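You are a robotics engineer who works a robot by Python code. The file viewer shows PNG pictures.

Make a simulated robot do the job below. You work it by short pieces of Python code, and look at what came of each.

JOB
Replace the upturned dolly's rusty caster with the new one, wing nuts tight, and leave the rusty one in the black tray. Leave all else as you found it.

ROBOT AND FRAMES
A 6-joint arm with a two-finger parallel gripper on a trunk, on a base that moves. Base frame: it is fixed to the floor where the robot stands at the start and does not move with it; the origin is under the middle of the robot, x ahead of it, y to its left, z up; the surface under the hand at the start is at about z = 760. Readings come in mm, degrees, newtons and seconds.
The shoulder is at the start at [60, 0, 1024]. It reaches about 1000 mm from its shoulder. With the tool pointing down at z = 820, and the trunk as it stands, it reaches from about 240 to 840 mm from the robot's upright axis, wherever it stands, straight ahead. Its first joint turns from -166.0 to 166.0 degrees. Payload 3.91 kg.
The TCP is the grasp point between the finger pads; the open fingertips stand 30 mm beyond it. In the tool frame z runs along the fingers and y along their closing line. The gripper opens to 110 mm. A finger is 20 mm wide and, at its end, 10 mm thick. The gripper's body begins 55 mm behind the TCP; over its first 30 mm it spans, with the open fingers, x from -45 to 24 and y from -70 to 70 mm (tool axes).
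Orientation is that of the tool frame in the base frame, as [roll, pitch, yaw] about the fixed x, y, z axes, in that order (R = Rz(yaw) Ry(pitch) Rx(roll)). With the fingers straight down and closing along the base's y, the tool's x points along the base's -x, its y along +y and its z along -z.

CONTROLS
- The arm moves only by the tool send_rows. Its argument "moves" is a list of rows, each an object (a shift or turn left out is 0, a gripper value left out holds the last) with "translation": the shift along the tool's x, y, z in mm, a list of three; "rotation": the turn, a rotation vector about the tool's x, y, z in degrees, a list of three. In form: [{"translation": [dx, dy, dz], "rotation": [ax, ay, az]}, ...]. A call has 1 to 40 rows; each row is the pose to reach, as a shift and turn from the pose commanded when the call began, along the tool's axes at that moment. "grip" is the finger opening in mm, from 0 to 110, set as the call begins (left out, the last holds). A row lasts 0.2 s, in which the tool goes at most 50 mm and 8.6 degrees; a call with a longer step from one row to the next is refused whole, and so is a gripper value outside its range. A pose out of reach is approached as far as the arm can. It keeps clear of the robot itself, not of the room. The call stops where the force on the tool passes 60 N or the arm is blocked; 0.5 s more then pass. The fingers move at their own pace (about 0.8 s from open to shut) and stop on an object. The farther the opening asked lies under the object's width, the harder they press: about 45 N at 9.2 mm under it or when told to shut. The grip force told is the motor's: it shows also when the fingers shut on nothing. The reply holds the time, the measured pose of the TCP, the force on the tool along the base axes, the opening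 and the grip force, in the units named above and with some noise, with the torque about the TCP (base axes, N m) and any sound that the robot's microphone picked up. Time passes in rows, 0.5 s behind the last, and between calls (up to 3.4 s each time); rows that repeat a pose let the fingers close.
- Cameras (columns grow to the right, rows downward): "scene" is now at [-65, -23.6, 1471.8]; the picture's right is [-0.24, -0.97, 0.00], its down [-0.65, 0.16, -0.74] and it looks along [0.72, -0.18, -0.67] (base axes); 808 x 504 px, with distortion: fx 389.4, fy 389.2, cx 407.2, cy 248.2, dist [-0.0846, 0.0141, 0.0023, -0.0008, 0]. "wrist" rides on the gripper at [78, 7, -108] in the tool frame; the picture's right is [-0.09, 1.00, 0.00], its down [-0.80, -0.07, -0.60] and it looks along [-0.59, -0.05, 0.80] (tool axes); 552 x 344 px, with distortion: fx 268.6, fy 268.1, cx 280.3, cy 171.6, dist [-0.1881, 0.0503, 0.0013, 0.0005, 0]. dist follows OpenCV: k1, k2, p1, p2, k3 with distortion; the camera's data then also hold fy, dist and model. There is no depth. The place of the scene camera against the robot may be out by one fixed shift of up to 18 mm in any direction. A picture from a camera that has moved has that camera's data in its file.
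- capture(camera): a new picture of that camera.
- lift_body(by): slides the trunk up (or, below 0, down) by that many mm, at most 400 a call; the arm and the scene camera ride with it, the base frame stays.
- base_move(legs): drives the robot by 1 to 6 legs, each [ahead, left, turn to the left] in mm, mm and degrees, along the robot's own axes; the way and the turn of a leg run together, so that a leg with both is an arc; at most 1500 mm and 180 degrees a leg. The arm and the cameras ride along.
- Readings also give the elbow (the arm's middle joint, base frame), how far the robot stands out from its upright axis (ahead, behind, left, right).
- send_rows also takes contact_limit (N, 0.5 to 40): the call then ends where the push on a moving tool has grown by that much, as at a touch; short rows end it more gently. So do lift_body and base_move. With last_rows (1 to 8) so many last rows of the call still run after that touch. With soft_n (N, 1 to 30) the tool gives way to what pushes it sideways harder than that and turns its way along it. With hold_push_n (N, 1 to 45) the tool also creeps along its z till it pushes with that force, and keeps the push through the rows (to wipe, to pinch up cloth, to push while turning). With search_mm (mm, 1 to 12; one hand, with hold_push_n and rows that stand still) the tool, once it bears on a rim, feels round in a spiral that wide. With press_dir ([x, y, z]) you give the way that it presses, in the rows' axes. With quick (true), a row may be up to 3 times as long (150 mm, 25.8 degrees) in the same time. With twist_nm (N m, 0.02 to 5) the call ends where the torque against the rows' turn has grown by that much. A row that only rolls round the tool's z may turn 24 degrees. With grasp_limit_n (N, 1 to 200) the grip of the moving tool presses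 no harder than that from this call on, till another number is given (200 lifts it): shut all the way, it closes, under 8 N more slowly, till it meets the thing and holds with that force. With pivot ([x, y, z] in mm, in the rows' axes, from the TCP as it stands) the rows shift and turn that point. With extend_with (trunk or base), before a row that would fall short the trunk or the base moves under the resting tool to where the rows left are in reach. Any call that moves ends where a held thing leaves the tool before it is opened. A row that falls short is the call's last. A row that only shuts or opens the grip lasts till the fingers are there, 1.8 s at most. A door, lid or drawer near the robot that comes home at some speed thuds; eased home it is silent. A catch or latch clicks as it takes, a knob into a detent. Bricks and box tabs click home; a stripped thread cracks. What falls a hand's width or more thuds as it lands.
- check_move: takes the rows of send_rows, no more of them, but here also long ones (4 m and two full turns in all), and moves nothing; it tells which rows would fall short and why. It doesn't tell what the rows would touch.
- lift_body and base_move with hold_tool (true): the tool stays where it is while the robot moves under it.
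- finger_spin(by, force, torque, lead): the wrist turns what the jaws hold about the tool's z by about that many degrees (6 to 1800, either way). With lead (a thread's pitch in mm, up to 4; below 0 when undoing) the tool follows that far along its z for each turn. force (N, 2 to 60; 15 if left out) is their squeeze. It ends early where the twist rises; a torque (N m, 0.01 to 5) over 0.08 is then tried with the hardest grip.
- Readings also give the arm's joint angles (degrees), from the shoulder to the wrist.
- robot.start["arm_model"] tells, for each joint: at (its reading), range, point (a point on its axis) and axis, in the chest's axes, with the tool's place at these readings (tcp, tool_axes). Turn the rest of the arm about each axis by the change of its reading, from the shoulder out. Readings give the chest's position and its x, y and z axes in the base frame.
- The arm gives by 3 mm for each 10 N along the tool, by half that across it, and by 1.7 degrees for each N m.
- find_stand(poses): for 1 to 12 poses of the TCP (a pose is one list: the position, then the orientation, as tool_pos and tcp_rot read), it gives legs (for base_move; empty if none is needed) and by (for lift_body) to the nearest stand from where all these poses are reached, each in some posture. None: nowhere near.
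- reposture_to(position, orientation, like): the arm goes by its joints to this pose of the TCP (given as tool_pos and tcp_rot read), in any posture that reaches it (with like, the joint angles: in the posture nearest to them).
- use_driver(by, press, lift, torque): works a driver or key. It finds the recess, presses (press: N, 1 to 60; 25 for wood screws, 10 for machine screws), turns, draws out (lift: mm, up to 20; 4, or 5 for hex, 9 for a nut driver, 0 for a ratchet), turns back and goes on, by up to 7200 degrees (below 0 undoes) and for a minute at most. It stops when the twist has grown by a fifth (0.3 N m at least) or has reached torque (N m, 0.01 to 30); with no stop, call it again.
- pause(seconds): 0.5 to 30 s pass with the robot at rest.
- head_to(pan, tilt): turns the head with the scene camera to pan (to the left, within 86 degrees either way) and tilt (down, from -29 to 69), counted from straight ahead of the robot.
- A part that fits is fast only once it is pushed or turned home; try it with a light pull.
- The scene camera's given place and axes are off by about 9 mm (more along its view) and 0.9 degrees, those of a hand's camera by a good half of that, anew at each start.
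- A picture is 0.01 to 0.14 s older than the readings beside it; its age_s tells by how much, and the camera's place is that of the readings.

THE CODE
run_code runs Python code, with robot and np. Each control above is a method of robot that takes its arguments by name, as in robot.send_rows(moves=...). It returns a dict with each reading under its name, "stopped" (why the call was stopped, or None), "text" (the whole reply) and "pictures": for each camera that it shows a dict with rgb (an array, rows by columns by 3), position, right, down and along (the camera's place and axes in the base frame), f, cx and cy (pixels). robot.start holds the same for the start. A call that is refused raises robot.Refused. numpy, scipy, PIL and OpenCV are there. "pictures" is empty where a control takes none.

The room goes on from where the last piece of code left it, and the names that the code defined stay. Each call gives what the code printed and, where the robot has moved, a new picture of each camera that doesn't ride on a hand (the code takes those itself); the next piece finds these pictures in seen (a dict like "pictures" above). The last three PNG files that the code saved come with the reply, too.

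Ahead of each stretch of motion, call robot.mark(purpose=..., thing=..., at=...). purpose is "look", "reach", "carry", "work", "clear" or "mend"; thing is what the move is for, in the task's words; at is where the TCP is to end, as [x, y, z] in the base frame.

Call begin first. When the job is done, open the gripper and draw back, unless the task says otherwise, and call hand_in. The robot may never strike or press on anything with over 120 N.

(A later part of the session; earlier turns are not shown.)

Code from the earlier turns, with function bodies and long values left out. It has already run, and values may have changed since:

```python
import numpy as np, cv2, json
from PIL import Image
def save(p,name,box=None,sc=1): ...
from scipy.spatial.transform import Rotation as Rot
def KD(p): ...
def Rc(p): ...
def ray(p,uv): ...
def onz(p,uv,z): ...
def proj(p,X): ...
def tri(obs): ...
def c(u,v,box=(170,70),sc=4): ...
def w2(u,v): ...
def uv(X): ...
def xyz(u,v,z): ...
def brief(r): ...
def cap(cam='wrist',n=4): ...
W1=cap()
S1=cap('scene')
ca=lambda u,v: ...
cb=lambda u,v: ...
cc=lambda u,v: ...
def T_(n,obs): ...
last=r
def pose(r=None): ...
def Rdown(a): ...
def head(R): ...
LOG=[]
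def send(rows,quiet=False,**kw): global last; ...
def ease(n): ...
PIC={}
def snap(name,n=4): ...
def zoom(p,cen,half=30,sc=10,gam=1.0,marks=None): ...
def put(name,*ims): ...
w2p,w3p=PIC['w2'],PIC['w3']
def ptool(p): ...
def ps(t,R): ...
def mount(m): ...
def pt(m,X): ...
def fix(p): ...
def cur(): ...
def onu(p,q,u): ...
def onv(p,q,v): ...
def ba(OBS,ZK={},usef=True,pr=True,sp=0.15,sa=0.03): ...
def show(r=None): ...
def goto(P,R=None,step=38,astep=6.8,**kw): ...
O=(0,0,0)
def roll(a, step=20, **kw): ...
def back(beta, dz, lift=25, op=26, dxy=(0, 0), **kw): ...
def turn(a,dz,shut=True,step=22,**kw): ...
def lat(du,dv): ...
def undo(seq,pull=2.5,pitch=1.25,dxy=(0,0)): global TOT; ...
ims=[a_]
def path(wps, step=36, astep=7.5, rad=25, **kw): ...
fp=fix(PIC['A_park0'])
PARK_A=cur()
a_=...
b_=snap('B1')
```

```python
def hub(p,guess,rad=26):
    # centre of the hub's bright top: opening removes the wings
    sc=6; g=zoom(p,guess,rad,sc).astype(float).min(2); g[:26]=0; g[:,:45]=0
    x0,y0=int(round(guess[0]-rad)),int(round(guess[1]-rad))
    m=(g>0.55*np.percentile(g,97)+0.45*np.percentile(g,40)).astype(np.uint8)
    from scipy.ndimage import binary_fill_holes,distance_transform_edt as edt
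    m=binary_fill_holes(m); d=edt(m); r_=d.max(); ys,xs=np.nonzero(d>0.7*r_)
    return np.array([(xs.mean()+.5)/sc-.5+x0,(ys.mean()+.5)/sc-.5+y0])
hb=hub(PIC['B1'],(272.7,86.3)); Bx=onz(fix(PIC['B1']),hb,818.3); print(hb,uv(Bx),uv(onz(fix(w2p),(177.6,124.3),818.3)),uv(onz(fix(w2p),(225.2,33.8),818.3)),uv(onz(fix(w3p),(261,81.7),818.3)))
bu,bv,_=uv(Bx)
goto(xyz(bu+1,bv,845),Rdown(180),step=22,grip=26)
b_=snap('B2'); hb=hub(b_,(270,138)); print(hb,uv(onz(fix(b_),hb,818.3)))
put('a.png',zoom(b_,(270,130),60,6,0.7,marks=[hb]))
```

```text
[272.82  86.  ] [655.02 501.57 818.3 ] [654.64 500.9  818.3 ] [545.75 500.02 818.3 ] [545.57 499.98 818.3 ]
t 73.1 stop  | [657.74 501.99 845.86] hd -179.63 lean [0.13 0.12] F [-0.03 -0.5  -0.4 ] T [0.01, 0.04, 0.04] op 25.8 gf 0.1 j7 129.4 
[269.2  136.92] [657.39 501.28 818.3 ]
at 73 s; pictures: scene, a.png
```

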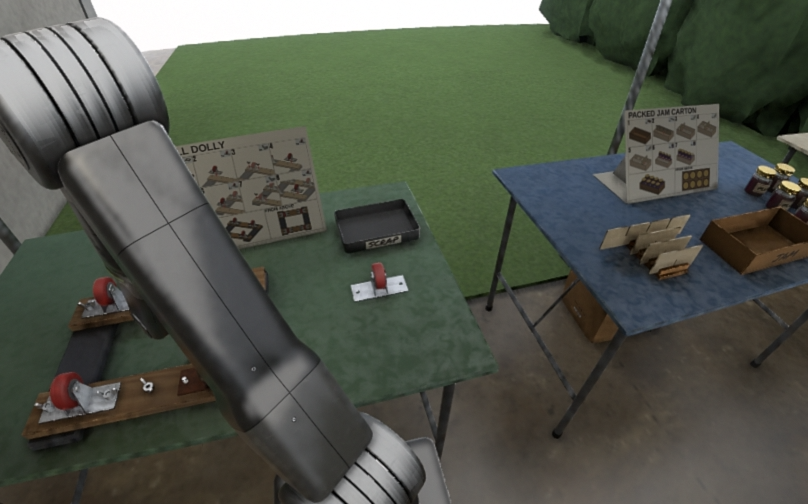

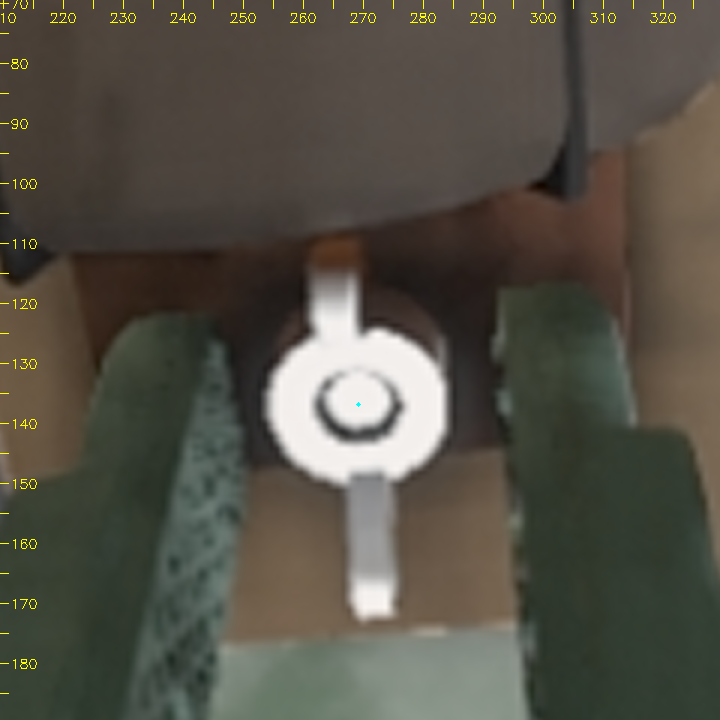

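```python
send([((0.3,-0.6,4.6),O)]); a_=snap('B3'); print(hub(a_,(270,141)))
robot.mark(purpose='work',thing='right wing nut',at=xyz(657.2,501.3,848).tolist())
send([(O,O)]+[(O,(0,0,-a)) for a in (4,10,18,30,48,70,92,114,136,150)],grip=0,twist_nm=2.0); b_=snap('B4')
ims=[a_,b_]
if not last['stopped'] and np.linalg.norm(last['ft_force'])<9:
    turn(148,1.0+1.0,shut=False); ims.append(snap('B5'))
put('a.png',*[zoom(p,(270,140),45,5,0.7,marks=[(270.4,141.5)]) for p in ims])
```

```text
t 73.6 stop  | [656.13 501.52 841.49] hd -179.64 lean [0.08 0.16] F [-0.26 -0.3   0.1 ] T [0.01, 0.0, -0.02] op 25.8 gf 0.0 j7 129.6 
[269.68 140.46]
t 76.7 stop  | [657.21 501.25 842.2 ] hd -29.30 lean [ 0.18 -0.01] F [3.9  2.71 1.3 ] T [0.03, -0.02, -0.02] op 14.5 gf 45.1 j7 -20.6 
t 78.7 stop  | [657.35 500.7  842.7 ] hd 118.92 lean [-0.18  0.16] F [ 1.38  6.06 -6.9 ] T [0.05, 0.01, -0.03] op 14.5 gf 44.6 j7 -169.2
at 79 s; pictures: scene, a.png
```

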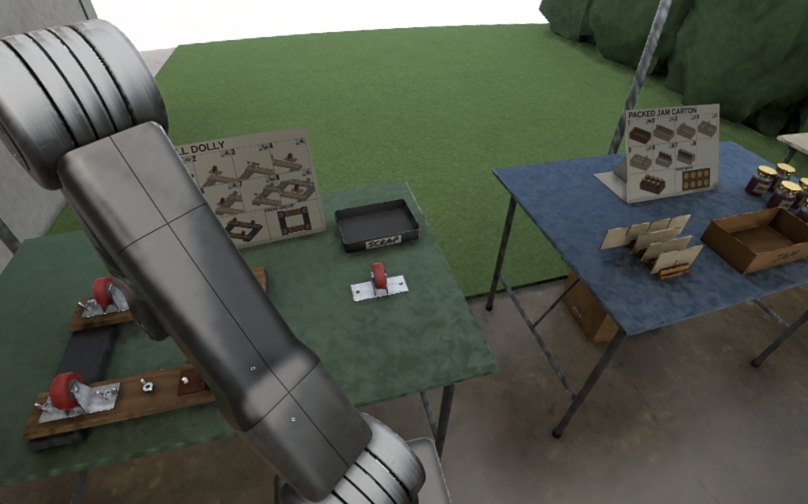

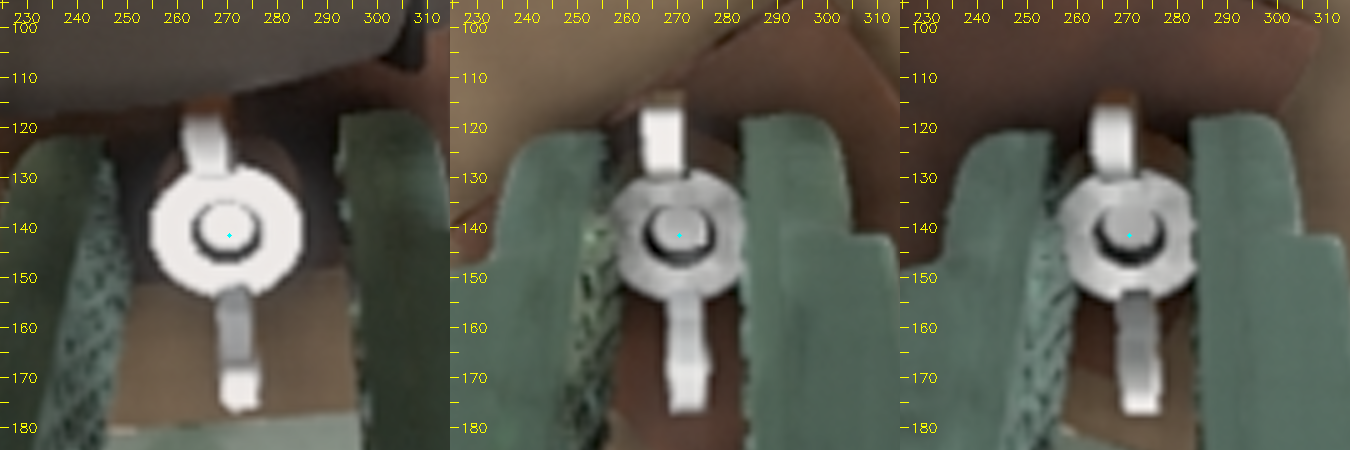

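```python
TOT=298
undo([338,202,338,202,180],pull=2.0,dxy=(0.3,0.6))
```

```text
t 84.4 stop  | [656.77 501.5  842.94] hd 140.73 lean [-0.14  0.03] F [ 0.77 -0.79  0.4 ] T [0.03, -0.01, 0.0] op 25.7 gf 0.1 j7 168.8 
t 88.9 stop  | [657.54 500.57 842.64] hd 118.64 lean [-0.01  0.12] F [-1.3 -0.6 -2.9] T [0.02, 0.08, -0.06] op 15.7 gf 45.2 j7 -169.1 
TOT 636
t 92.3 stop  | [656.71 500.53 842.73] hd -83.55 lean [0.17 0.02] F [-0.27  0.76  0.5 ] T [0.01, -0.05, 0.02] op 25.8 gf 0.0 j7 33.5 
t 95.5 stop  | [656.49 501.43 842.3 ] hd 118.79 lean [-0.24  0.46] F [-1.48  4.43 -4.  ] T [0.06, -0.08, -0.02] op 15.1 gf 44.8 j7 -169.2 
TOT 838
t 100.7 stop  | [657.01 502.1  844.48] hd 140.32 lean [ 0.17 -0.12] F [-0.54  0.6   0.1 ] T [-0.03, 0.0, -0.04] op 25.7 gf 0.0 j7 169.4 
t 105.1 stop  | [658.05 501.12 847.04] hd 118.48 lean [-0.32  0.15] F [-0.07 -1.   -4.1 ] T [0.0, 0.07, -0.03] op 15.7 gf 44.9 j7 -169.1 
TOT 1176
t 109.5 stop  | [658.52 501.3  844.74] hd -83.89 lean [0.2  0.04] F [-0.71 -0.98  0.5 ] T [0.03, -0.01, 0.02] op 26.1 gf 0.1 j7 34.0 
t 112.7 stop  | [657.05 499.78 845.74] hd 118.35 lean [-0.1   0.16] F [ 3.1  -2.53 -6.6 ] T [-0.05, 0.09, -0.08] op 14.8 gf 45.0 j7 -168.6 
TOT 1378
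t 116.6 stop  | [657.47 500.48 845.18] hd -61.54 lean [-0.08  0.11] F [-0.86  0.08  0.  ] T [0.01, -0.01, 0.01] op 25.5 gf 0.0 j7 11.2 
t 119.6 stop  | [657.27 500.81 849.66] hd 118.52 lean [-0.12  0.54] F [0.04 2.2  0.7 ] T [0.05, 0.01, -0.01] op 14.8 gf 45.3 j7 -168.4 
TOT 1558
free?
at 120 s; pictures: scene, a.png
```

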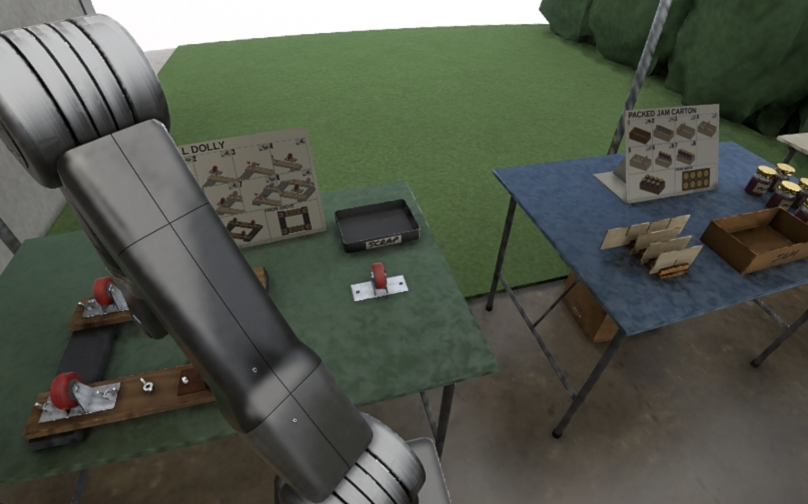

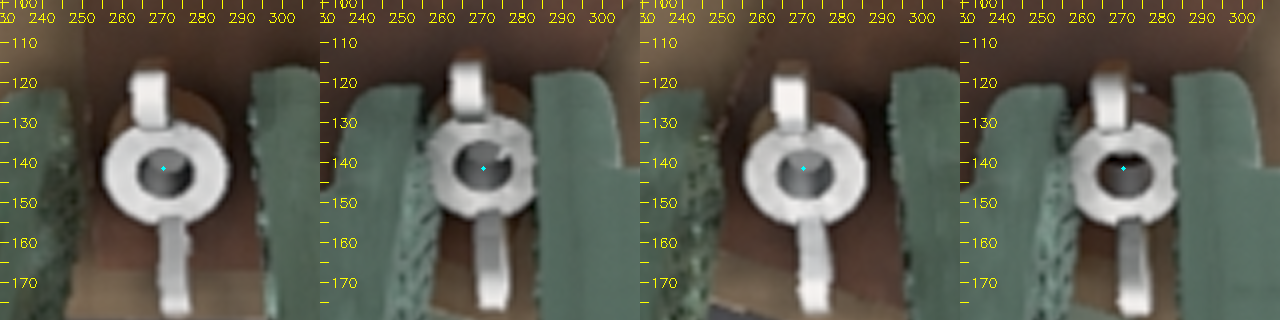

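```python
PIC['B_off']=PIC['t']
robot.mark(purpose='carry',thing='right wing nut',at=xyz(770,540,792).tolist())
send([((0,0,-z),O) for z in (4,8,12)],contact_limit=7); snap('B_up')
if not last['stopped']:
    path([(720,520,866,70),(770,540,845,20),(770,540,812,20)],step=22,astep=16,rad=15,quick=True)
    b_=snap('B_park0'); save(b_,'b.png',None,2)
    if not last['stopped']:
        send([((0,0,z),O) for z in np.r_[4,8,np.arange(10,35,2.)]],contact_limit=3)
        PARK_B=cur(); put('a.png',zoom(snap('B_park1'),(270,130),50,6,0.7,marks=[(270.4,141.5)]))
```

```text
t 120.7 stop  | [656.37 500.63 861.18] hd 118.36 lean [-0.12  0.52] F [ 0.64 -0.02 -0.4 ] T [0.02, 0.01, -0.01] op 14.8 gf 45.1 j7 -168.3 
t 123.0 stop  | [769.91 539.74 811.59] hd 20.34 lean [ 0.23 -0.24] F [-0.56 -0.04  0.6 ] T [0.01, -0.03, -0.01] op 14.8 gf 45.2 j7 -88.9 
t 125.4 stop stopped in row 9: the force on the tool changed by as much as was asked; th | [770.24 539.14 792.78] hd 19.90 lean [ 0.18 -0.33] F [ 0.72 -0.09 -0.3 ] T [0.0, -0.03, 0.04] op 14.8 gf 45.1 j7 -88.4
at 125 s; pictures: scene, b.png, a.png
```

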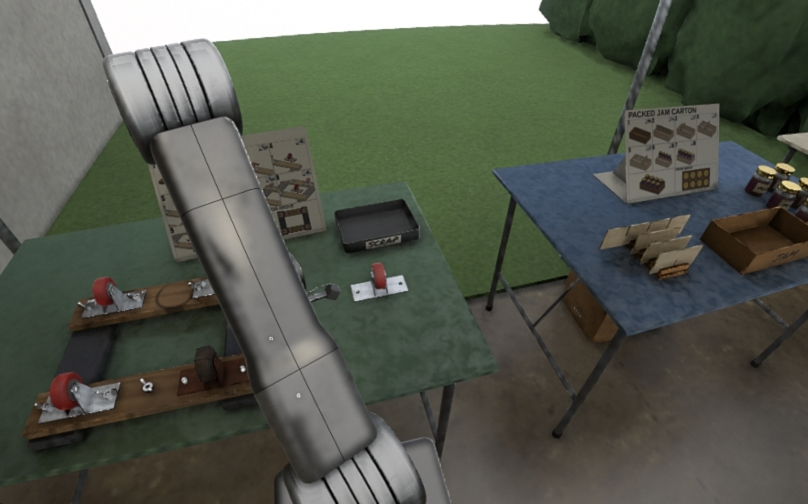

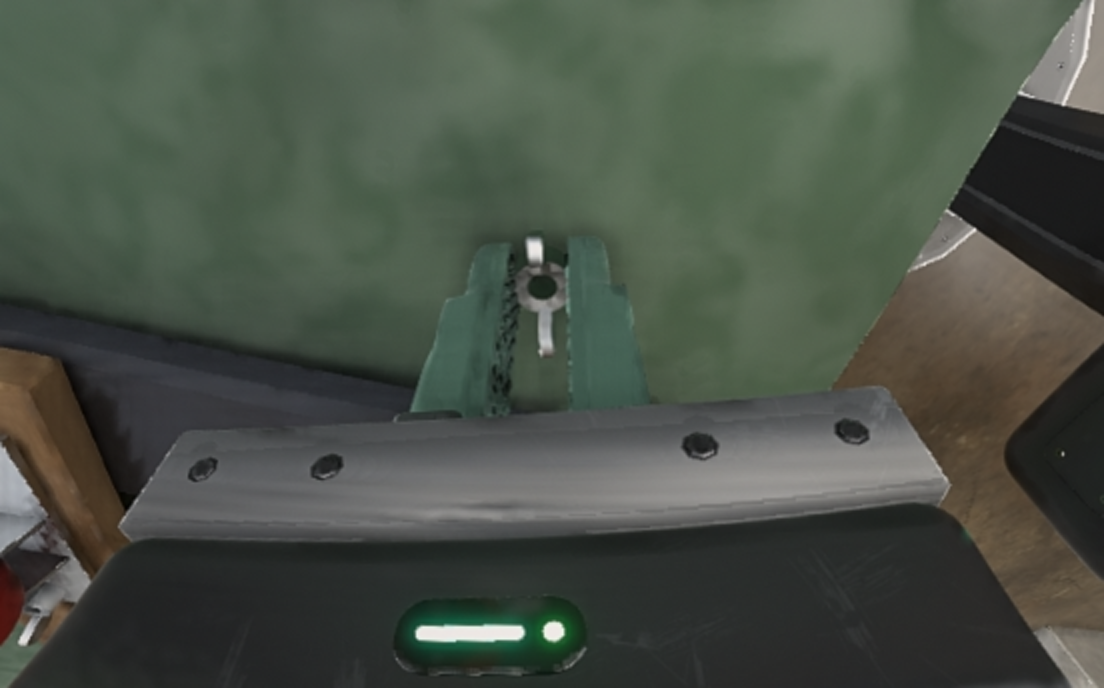

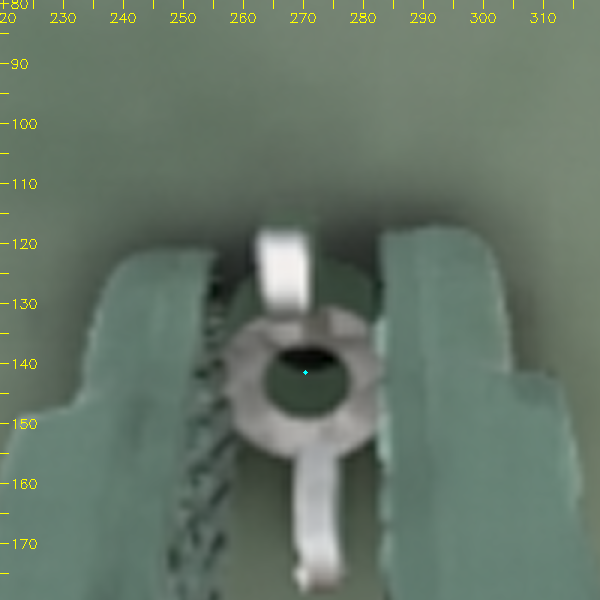

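```python
robot.mark(purpose='clear',thing='right wing nut',at=PARK_B[0].tolist())
send([(O,O)],grip=28); snap('B_park2')
robot.mark(purpose='reach',thing='rusty caster',at=xyz(602,500.5,855).tolist())
path([(770,540,850,20),(690,520,935,-40),(602,500.5,932,-89.4)],step=32,astep=16,rad=25,quick=True,grip=62)
b_=snap('R0'); save(b_,'b.png',None,2)
put('a.png',zoom(b_,(272,95),85,6,0.7,marks=proj(fix(b_),[xyz(546.8,499.9,817.5),xyz(657.2,501,817.5)])))
```

```text
t 126.9 stop  | [770.11 539.59 792.56] hd 19.89 lean [ 0.21 -0.39] F [-0.41 -1.1   0.5 ] T [-0.02, 0.0, -0.02] op 27.6 gf 0.2 j7 -88.4 {'mean force': [-0.16, 0.03, 0.2]}
t 129.9 stop  | [601.36 502.51 931.25] hd -89.38 lean [-0.05  0.26] F [-0.04 -0.36  0.5 ] T [-0.01, 0.0, 0.01] op 61.7 gf 0.0 j7 45.1
at 130 s; pictures: scene, b.png, a.png
```

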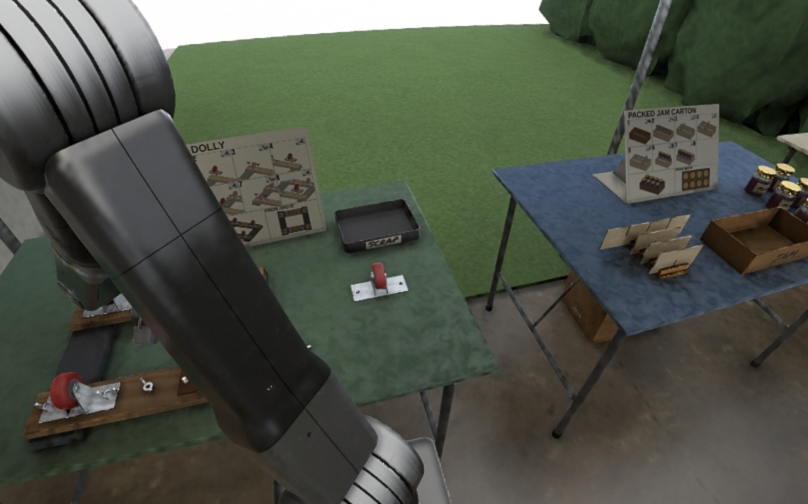

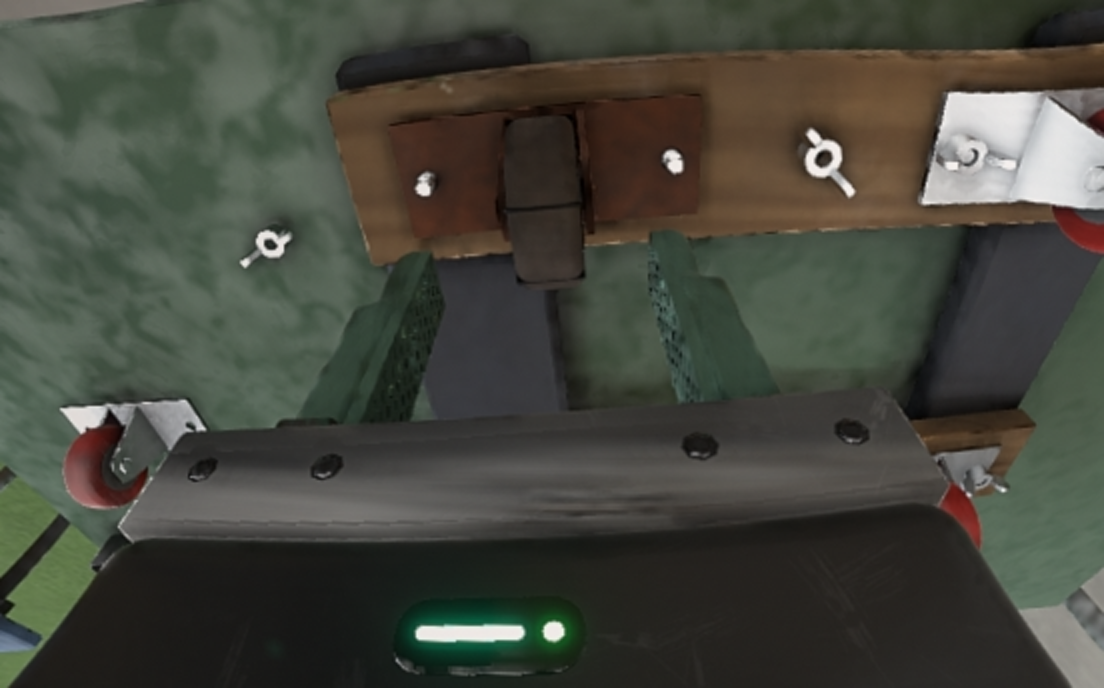

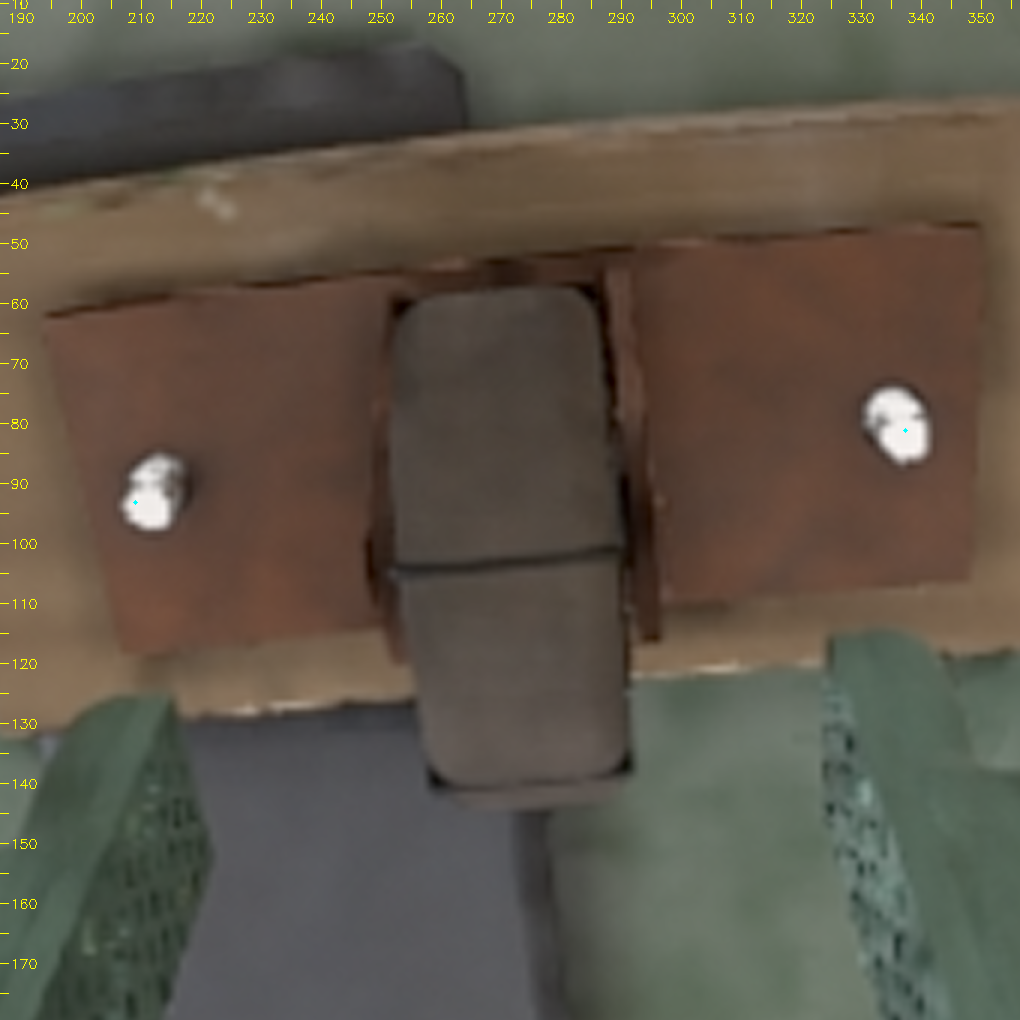

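```python
fp=fix(PIC['R0']); a1=uv(onz(fp,(337.5,82.5),817.5)); b1=uv(onz(fp,(211,93.7),817.5)); print(a1,b1)
m_=(a1+b1)/2
goto(xyz(m_[0],m_[1]-0.3,855),Rdown(-89.5),step=22,grip=52); a_=snap('R1')
send([(O,O),(O,O)],grip=0); b_=snap('R2'); RPOSE=cur()
robot.mark(purpose='carry',thing='rusty caster',at=xyz(1000,905,812).tolist())
if np.linalg.norm(last['ft_force'])<12: send([((0,0,-z),O) for z in (3,7,12,17)],contact_limit=12)
c_=snap('R3')
Image.fromarray(np.vstack([zoom(p,(272,130),125,5,0.7)[330:800] for p in(a_,b_,c_)])).save('a.png')
```

```text
[546.68 500.98 817.5 ] [655.54 501.62 817.5 ]
t 131.2 stop  | [601.75 499.59 855.47] hd -89.33 lean [-0.15 -0.38] F [-0.82 -0.35  0.1 ] T [-0.02, -0.02, 0.0] op 51.7 gf 0.0 j7 44.7 
t 132.3 stop  | [602.08 499.48 855.68] hd -89.29 lean [-0.09 -0.45] F [ 1.16 -0.34  7.4 ] T [-0.31, -0.42, -0.09] op 33.9 gf 45.1 j7 44.6 {'mean force': [0.33, 0.05, 1.36]}
t 133.5 stop  | [601.97 499.64 872.59] hd -89.36 lean [ 0.07 -0.45] F [ 0.43 -1.03 -2.  ] T [-0.01, -0.01, 0.01] op 33.9 gf 44.7 j7 44.6
at 134 s; pictures: scene, a.png
```

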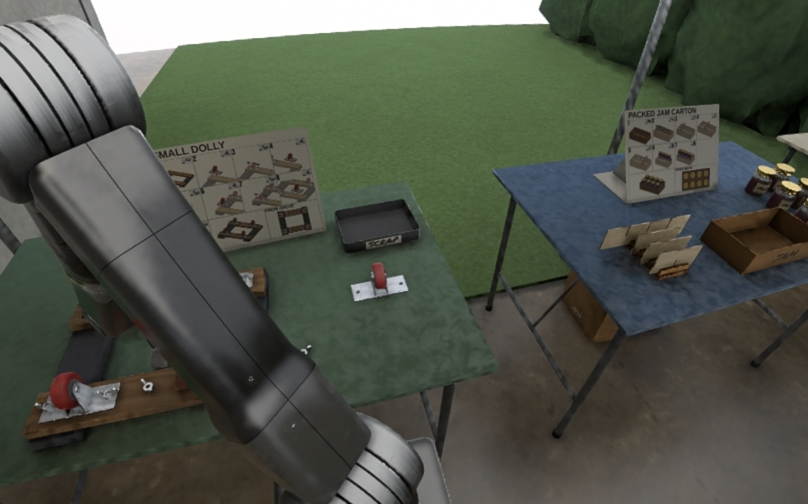

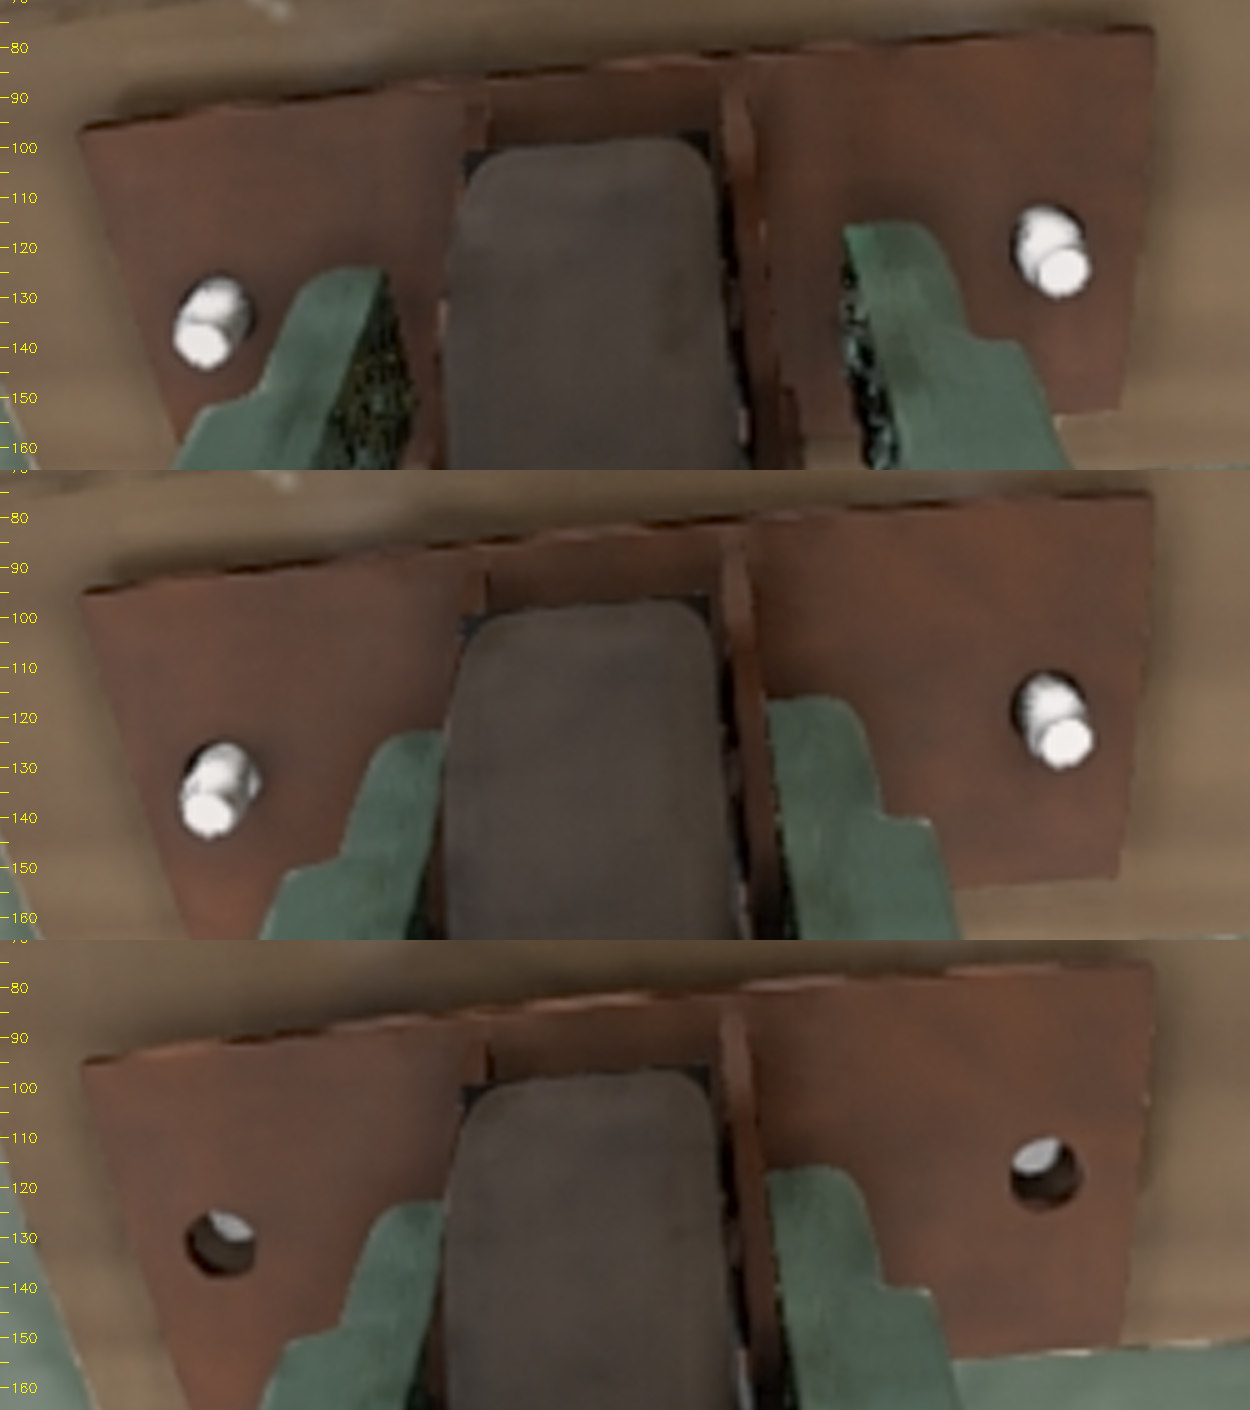

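```python
print('scene A',uv(onz(S1,cc(978,231),818.3)))
f1=fix(W1); print('new caster by wrist',uv(onz(f1,w2(112,212),765)),uv(onz(f1,w2(146,279),765)),uv(onz(f1,w2(116,249),765)),'scene',uv(onz(S1,cb(302,815),765)),uv(onz(S1,cb(648,748),765)))
path([(640,535,915,-89.4),(900,790,925,-89),(1000,900,885,-89)],step=38,rad=35)
b_=snap('T0'); save(b_,'b.png',None,2)
```

```text
scene A [550.   506.32 818.3 ]
new caster by wrist [893.78 660.16 765.  ] [895.92 714.06 765.  ] [907.64 686.96 765.  ] scene [909.35 685.71 765.  ] [1017.09  685.53  765.  ]
t 138.0 stop  | [1001.03  898.36  886.98] hd -88.82 lean [-0.25  0.22] F [ 0.24  0.59 -3.6 ] T [0.0, 0.01, -0.02] op 33.9 gf 44.9 j7 -8.5
at 138 s; pictures: scene, b.png
```

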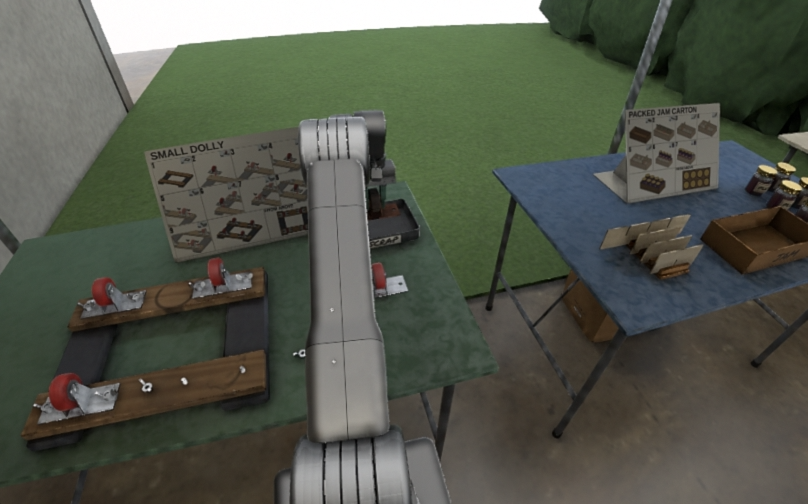

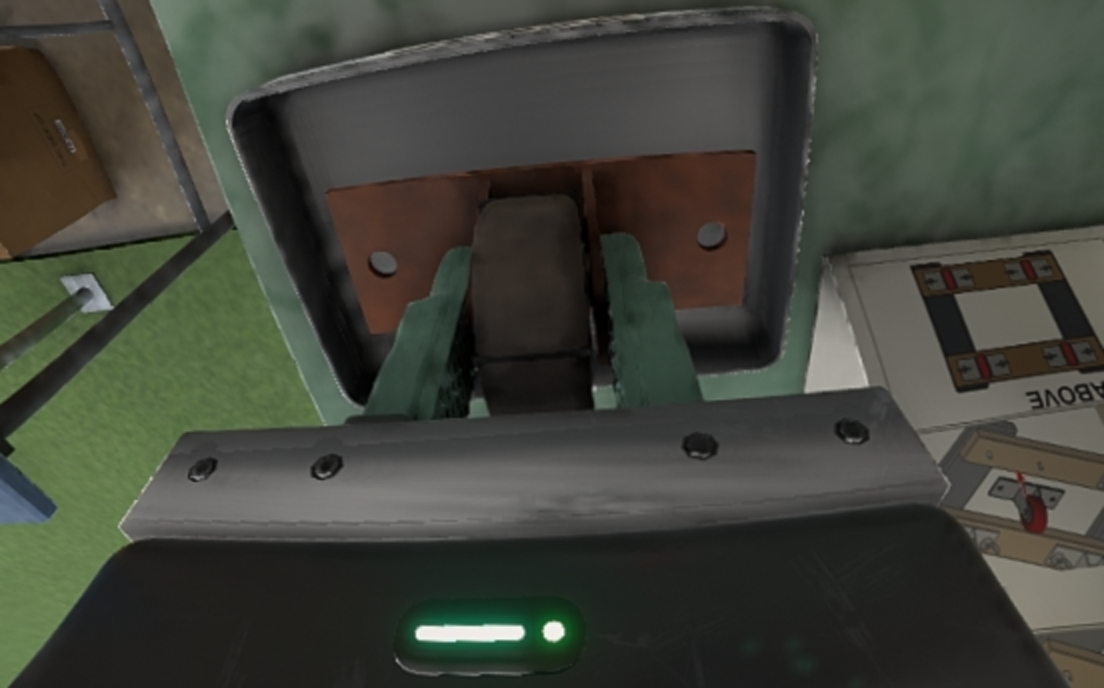

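```python
fp=fix(PIC['T0']); print([uv(onz(fp,w2(*q),796)) for q in[(226,100),(818,8),(780,366),(350,405)]])
goto(xyz(1003,905,826),Rdown(-89),step=22)
send([((0,0,z),O) for z in np.arange(3,22,2.)],contact_limit=4)
if last['stopped'] and cur()[0][2]<819:
    robot.mark(purpose='clear',thing='rusty caster',at=cur()[0].tolist())
    send([(O,O)],grip=60); save(snap('T1'),'a.png',None,2)
    robot.mark(purpose='reach',thing='new caster',at=xyz(962,686,811).tolist())
    path([(1003,905,895,-89),(962,686,892,-89.5)],step=38,rad=18)
    save(snap('N0'),'b.png',None,2)
```

```text
[array([1117.69,  845.84,  796.  ]), array([901.26, 832.71, 796.  ]), array([893.52, 991.19, 796.  ]), array([1111.79, 1000.09,  796.  ])]
t 139.1 stop  | [1001.6   907.41  826.86] hd -89.32 lean [ 0.1  -0.11] F [ 0.29  0.8  -1.9 ] T [0.0, 0.01, -0.02] op 33.9 gf 45.1 j7 -7.8 
t 141.1 stop stopped in row 8: the force on the tool changed by as much as was asked; th | [1001.65  905.54  816.12] hd -89.34 lean [ 0.03 -0.13] F [-0.18  0.55 -1.9 ] T [0.05, 0.04, -0.03] op 33.9 gf 44.5 j7 -7.9 
t 141.9 stop  | [1002.76  904.47  815.76] hd -89.43 lean [-0.05 -0.25] F [ 0.67 -0.44  0.5 ] T [0.01, -0.02, -0.01] op 59.5 gf 0.1 j7 -7.8 {'mean force': [-0.19, 0.09, -0.54]}
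t 144.3 stop  | [960.52 687.14 891.04] hd -89.23 lean [0.07 0.32] F [ 0.08 -0.07  0.2 ] T [-0.01, 0.0, -0.02] op 59.5 gf 0.1 j7 -6.5
at 144 s; pictures: scene, a.png, b.png
```

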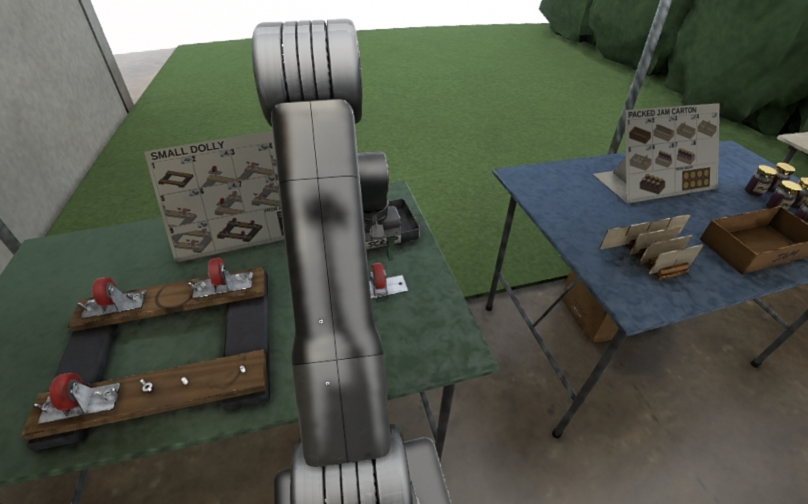

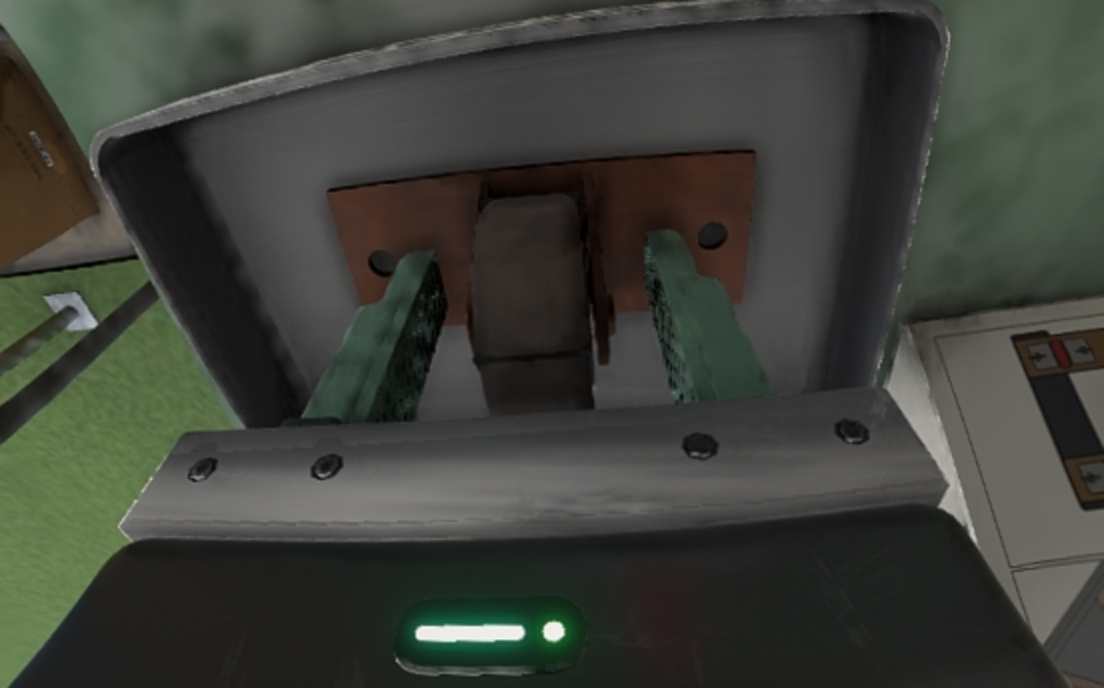

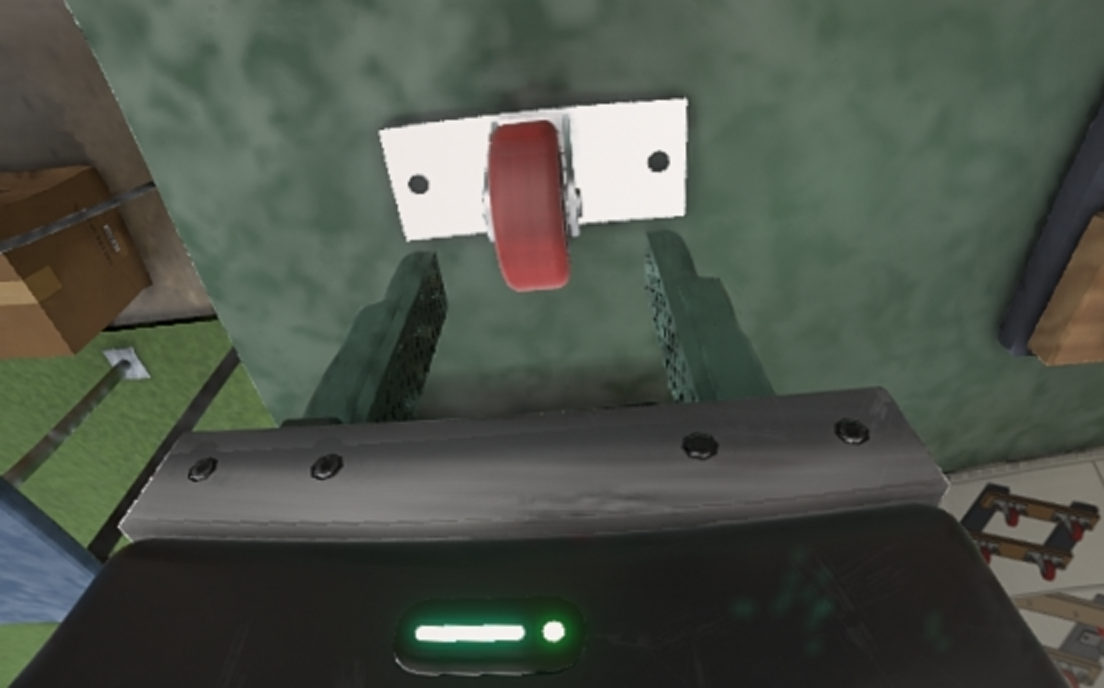

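```python
def blob(p,guess,rad=9,dark=True):
    sc=6; im=np.asarray(p['rgb'],np.float32).mean(2); x0,y0=int(round(guess[0]-rad)),int(round(guess[1]-rad))
    g=cv2.resize(im[y0:y0+2*rad,x0:x0+2*rad],None,fx=sc,fy=sc,interpolation=cv2.INTER_CUBIC)
    th_=(np.percentile(g,5)+np.percentile(g,95))/2; m=(g<th_) if dark else (g>th_)
    n,lab=cv2.connectedComponents(m.astype(np.uint8)); ys,xs=np.nonzero(lab==lab[rad*sc,rad*sc])
    return np.array([(xs.mean()+.5)/sc-.5+x0,(ys.mean()+.5)/sc-.5+y0])
fp=fix(PIC['N0']); a1=uv(onz(fp,blob(fp,w2(658,161)),765)); b1=uv(onz(fp,blob(fp,w2(418,184)),765)); m_=(a1+b1)/2; an=np.degrees(np.arctan2(*(b1-a1)[1::-1])); print(a1,b1,m_,an)
goto(xyz(m_[0],m_[1],811.5),Rdown(-90+an),step=22,grip=52); a_=snap('N1')
if np.linalg.norm(last['ft_force'])<3: send([(O,O)],grip=0)
b_=snap('N2')
Image.fromarray(np.vstack([zoom(p,(272,130),125,5,0.7)[330:800] for p in(a_,b_,PIC['R3'])])).save('a.png')
```

```text
[911.6  687.23 765.  ] [1020.26  688.61  765.  ] [965.93 687.92 765.  ] 0.7313939422149599
t 145.5 stop  | [967.92 686.27 810.92] hd -89.24 lean [0.07 0.08] F [ 0.84  0.21 -0.2 ] T [-0.02, -0.02, -0.01] op 51.5 gf 0.0 j7 -7.3 
t 146.6 stop  | [967.57 686.92 811.43] hd -89.26 lean [ 0.02 -0.12] F [0.18 0.37 0.3 ] T [-0.02, 0.0, -0.02] op 0.0 gf 31.9 j7 -7.3 {'mean force': [-0.17, 0.02, 0.05]}
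at 147 s; pictures: scene, a.png
```

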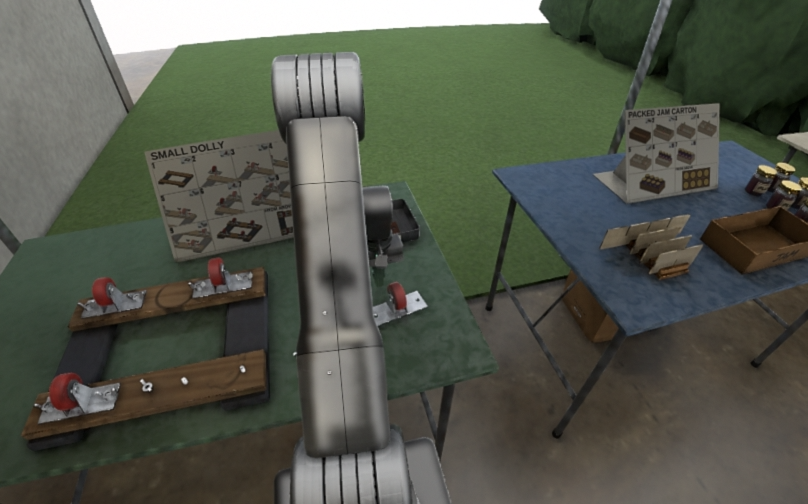

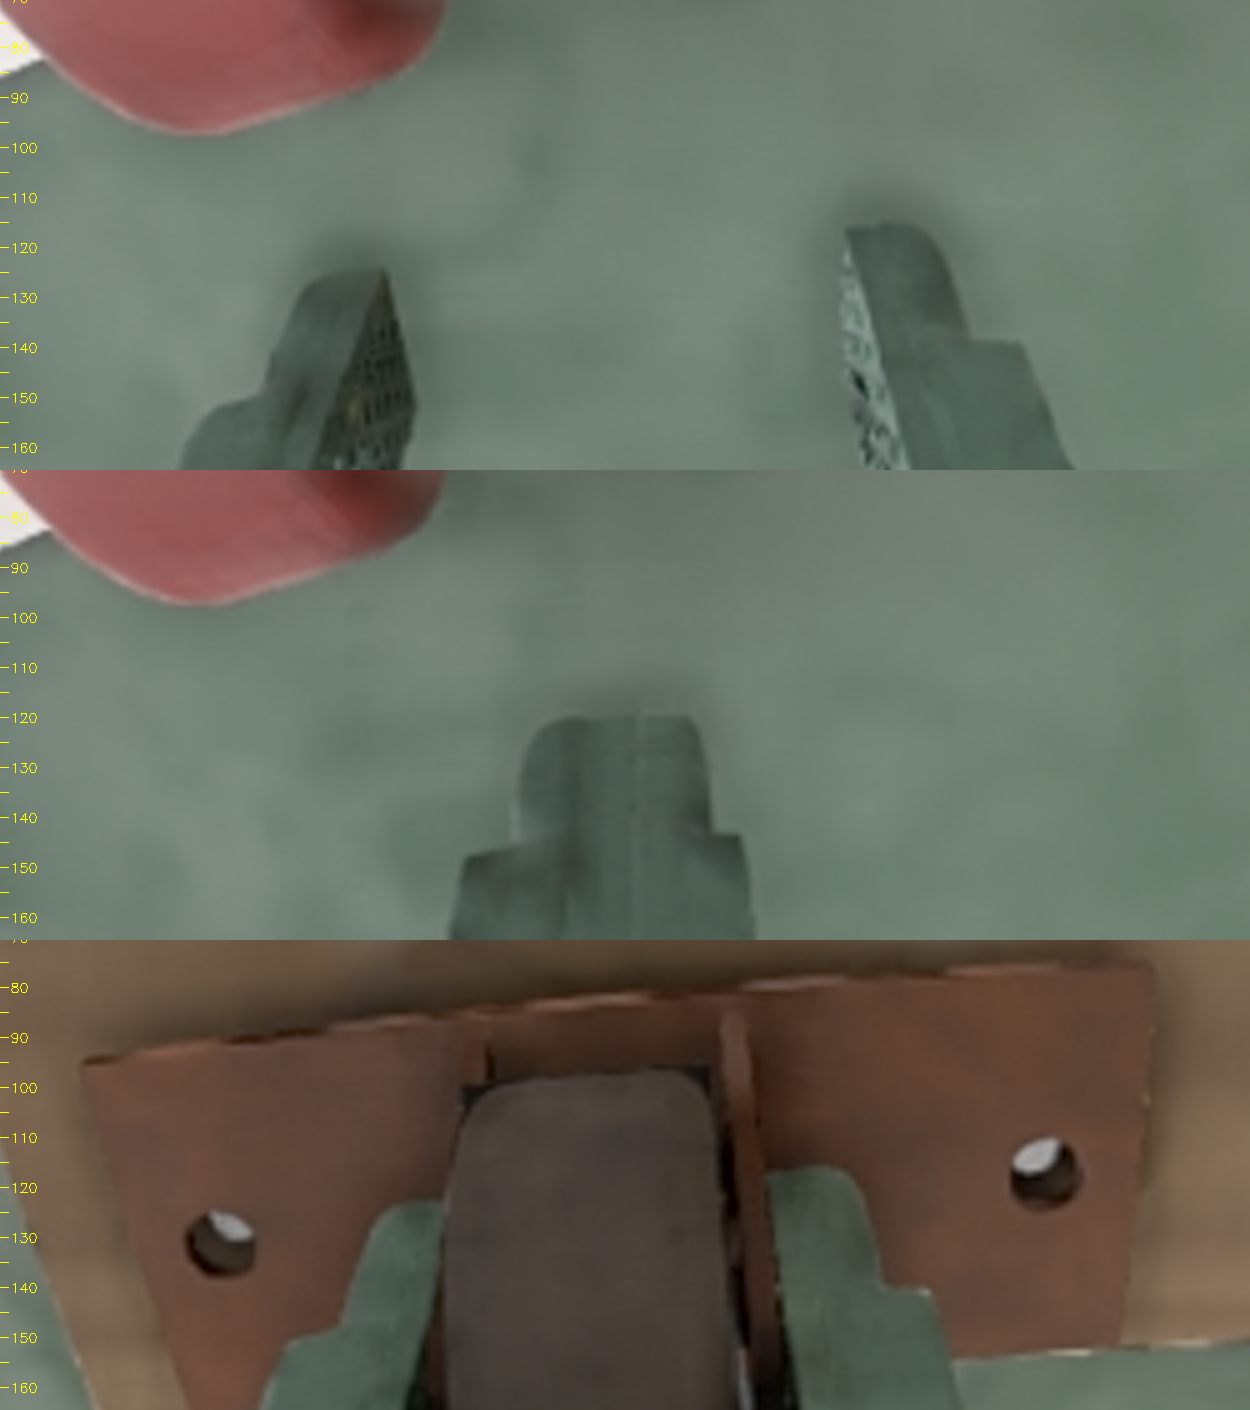

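```python
S2=cap('scene'); save(PIC['N2'],'b.png',None,2); put('a.png',zoom(S2,(398,290),60,8))
for l in LOG[-3:]: print(l['text'].replace('\n',' | '),'\n')
```

```text
t: 144.3 | tool_pos: [1146.6, -283.0, 889.5] | tcp_rot: [-179.9, 0.3, -138.6] | ft_force: [0.0, -0.1, 0.2] | torque: [-0.01, 0.0, -0.02] | opening: 59.5 | grip_force: 0.1 | joint angles: [4.6, 45.4, 0.0, 83.7, -0.1, 50.4, -6.5] | elbow: [903.0, -368.8, 1360.4] | joints allow a turn about the tool's z of: [180.0, -160.0] | trunk travel left (down, up): [-439.0, 101.0] | robot x, y, heading: [636.2, -562.9, 38.9] | stands out: [627.0, 280.0, 280.0, 280.0] | chest position: [634.6, -563.5, 1023.4] | chest axes: [[0.7744, 0.6327, -0.0015], [-0.6327, 0.7744, 0.0003], [0.0013, 0.0008, 1.0]] | head pan, tilt: [-13.6, 42.0] 

t: 145.5 | tool_pos: [1150.3, -287.1, 810.3] | tcp_rot: [180.0, 0.1, -138.6] | ft_force: [0.7, -0.5, -0.2] | torque: [-0.02, -0.02, -0.01] | opening: 51.5 | grip_force: 0.0 | joint angles: [5.2, 53.9, 0.0, 84.3, 0.0, 41.6, -7.3] | elbow: [943.9, -346.0, 1318.0] | joints allow a turn about the tool's z of: [180.0, -160.0] | trunk travel left (down, up): [-439.0, 101.0] | robot x, y, heading: [636.2, -562.9, 39.0] | stands out: [630.0, 280.0, 280.0, 280.0] | chest position: [634.7, -563.5, 1023.5] | chest axes: [[0.7744, 0.6327, -0.0016], [-0.6327, 0.7744, 0.0003], [0.0015, 0.0008, 1.0]] | head pan, tilt: [-13.6, 42.0] 

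t: 146.6 | tool_pos: [1148.6, -287.7, 811.4] | tcp_rot: [180.0, 0.0, -138.6] | ft_force: [0.4, 0.1, 0.3] | mean force: [-0.17, 0.02, 0.05] | torque: [-0.02, 0.0, -0.02] | opening: 0.0 | grip_force: 31.9 | joint angles: [5.2, 53.8, 0.0, 84.3, 0.0, 41.9, -7.3] | elbow: [943.9, -346.0, 1318.0] | joints allow a turn about the tool's z of: [180.0, -160.0] | trunk travel left (down, up): [-439.0, 101.0] | robot x, y, heading: [636.2, -562.9, 38.9] | stands out: [630.0, 280.0, 280.0, 280.0] | chest position: [634.6, -563.5, 1023.4] | chest axes: [[0.7744, 0.6327, -0.0016], [-0.6327, 0.7744, 0.0003], [0.0014, 0.0008, 1.0]] | head pan, tilt: [-13.6, 42.0]
at 147 s; pictures: b.png, a.png
```

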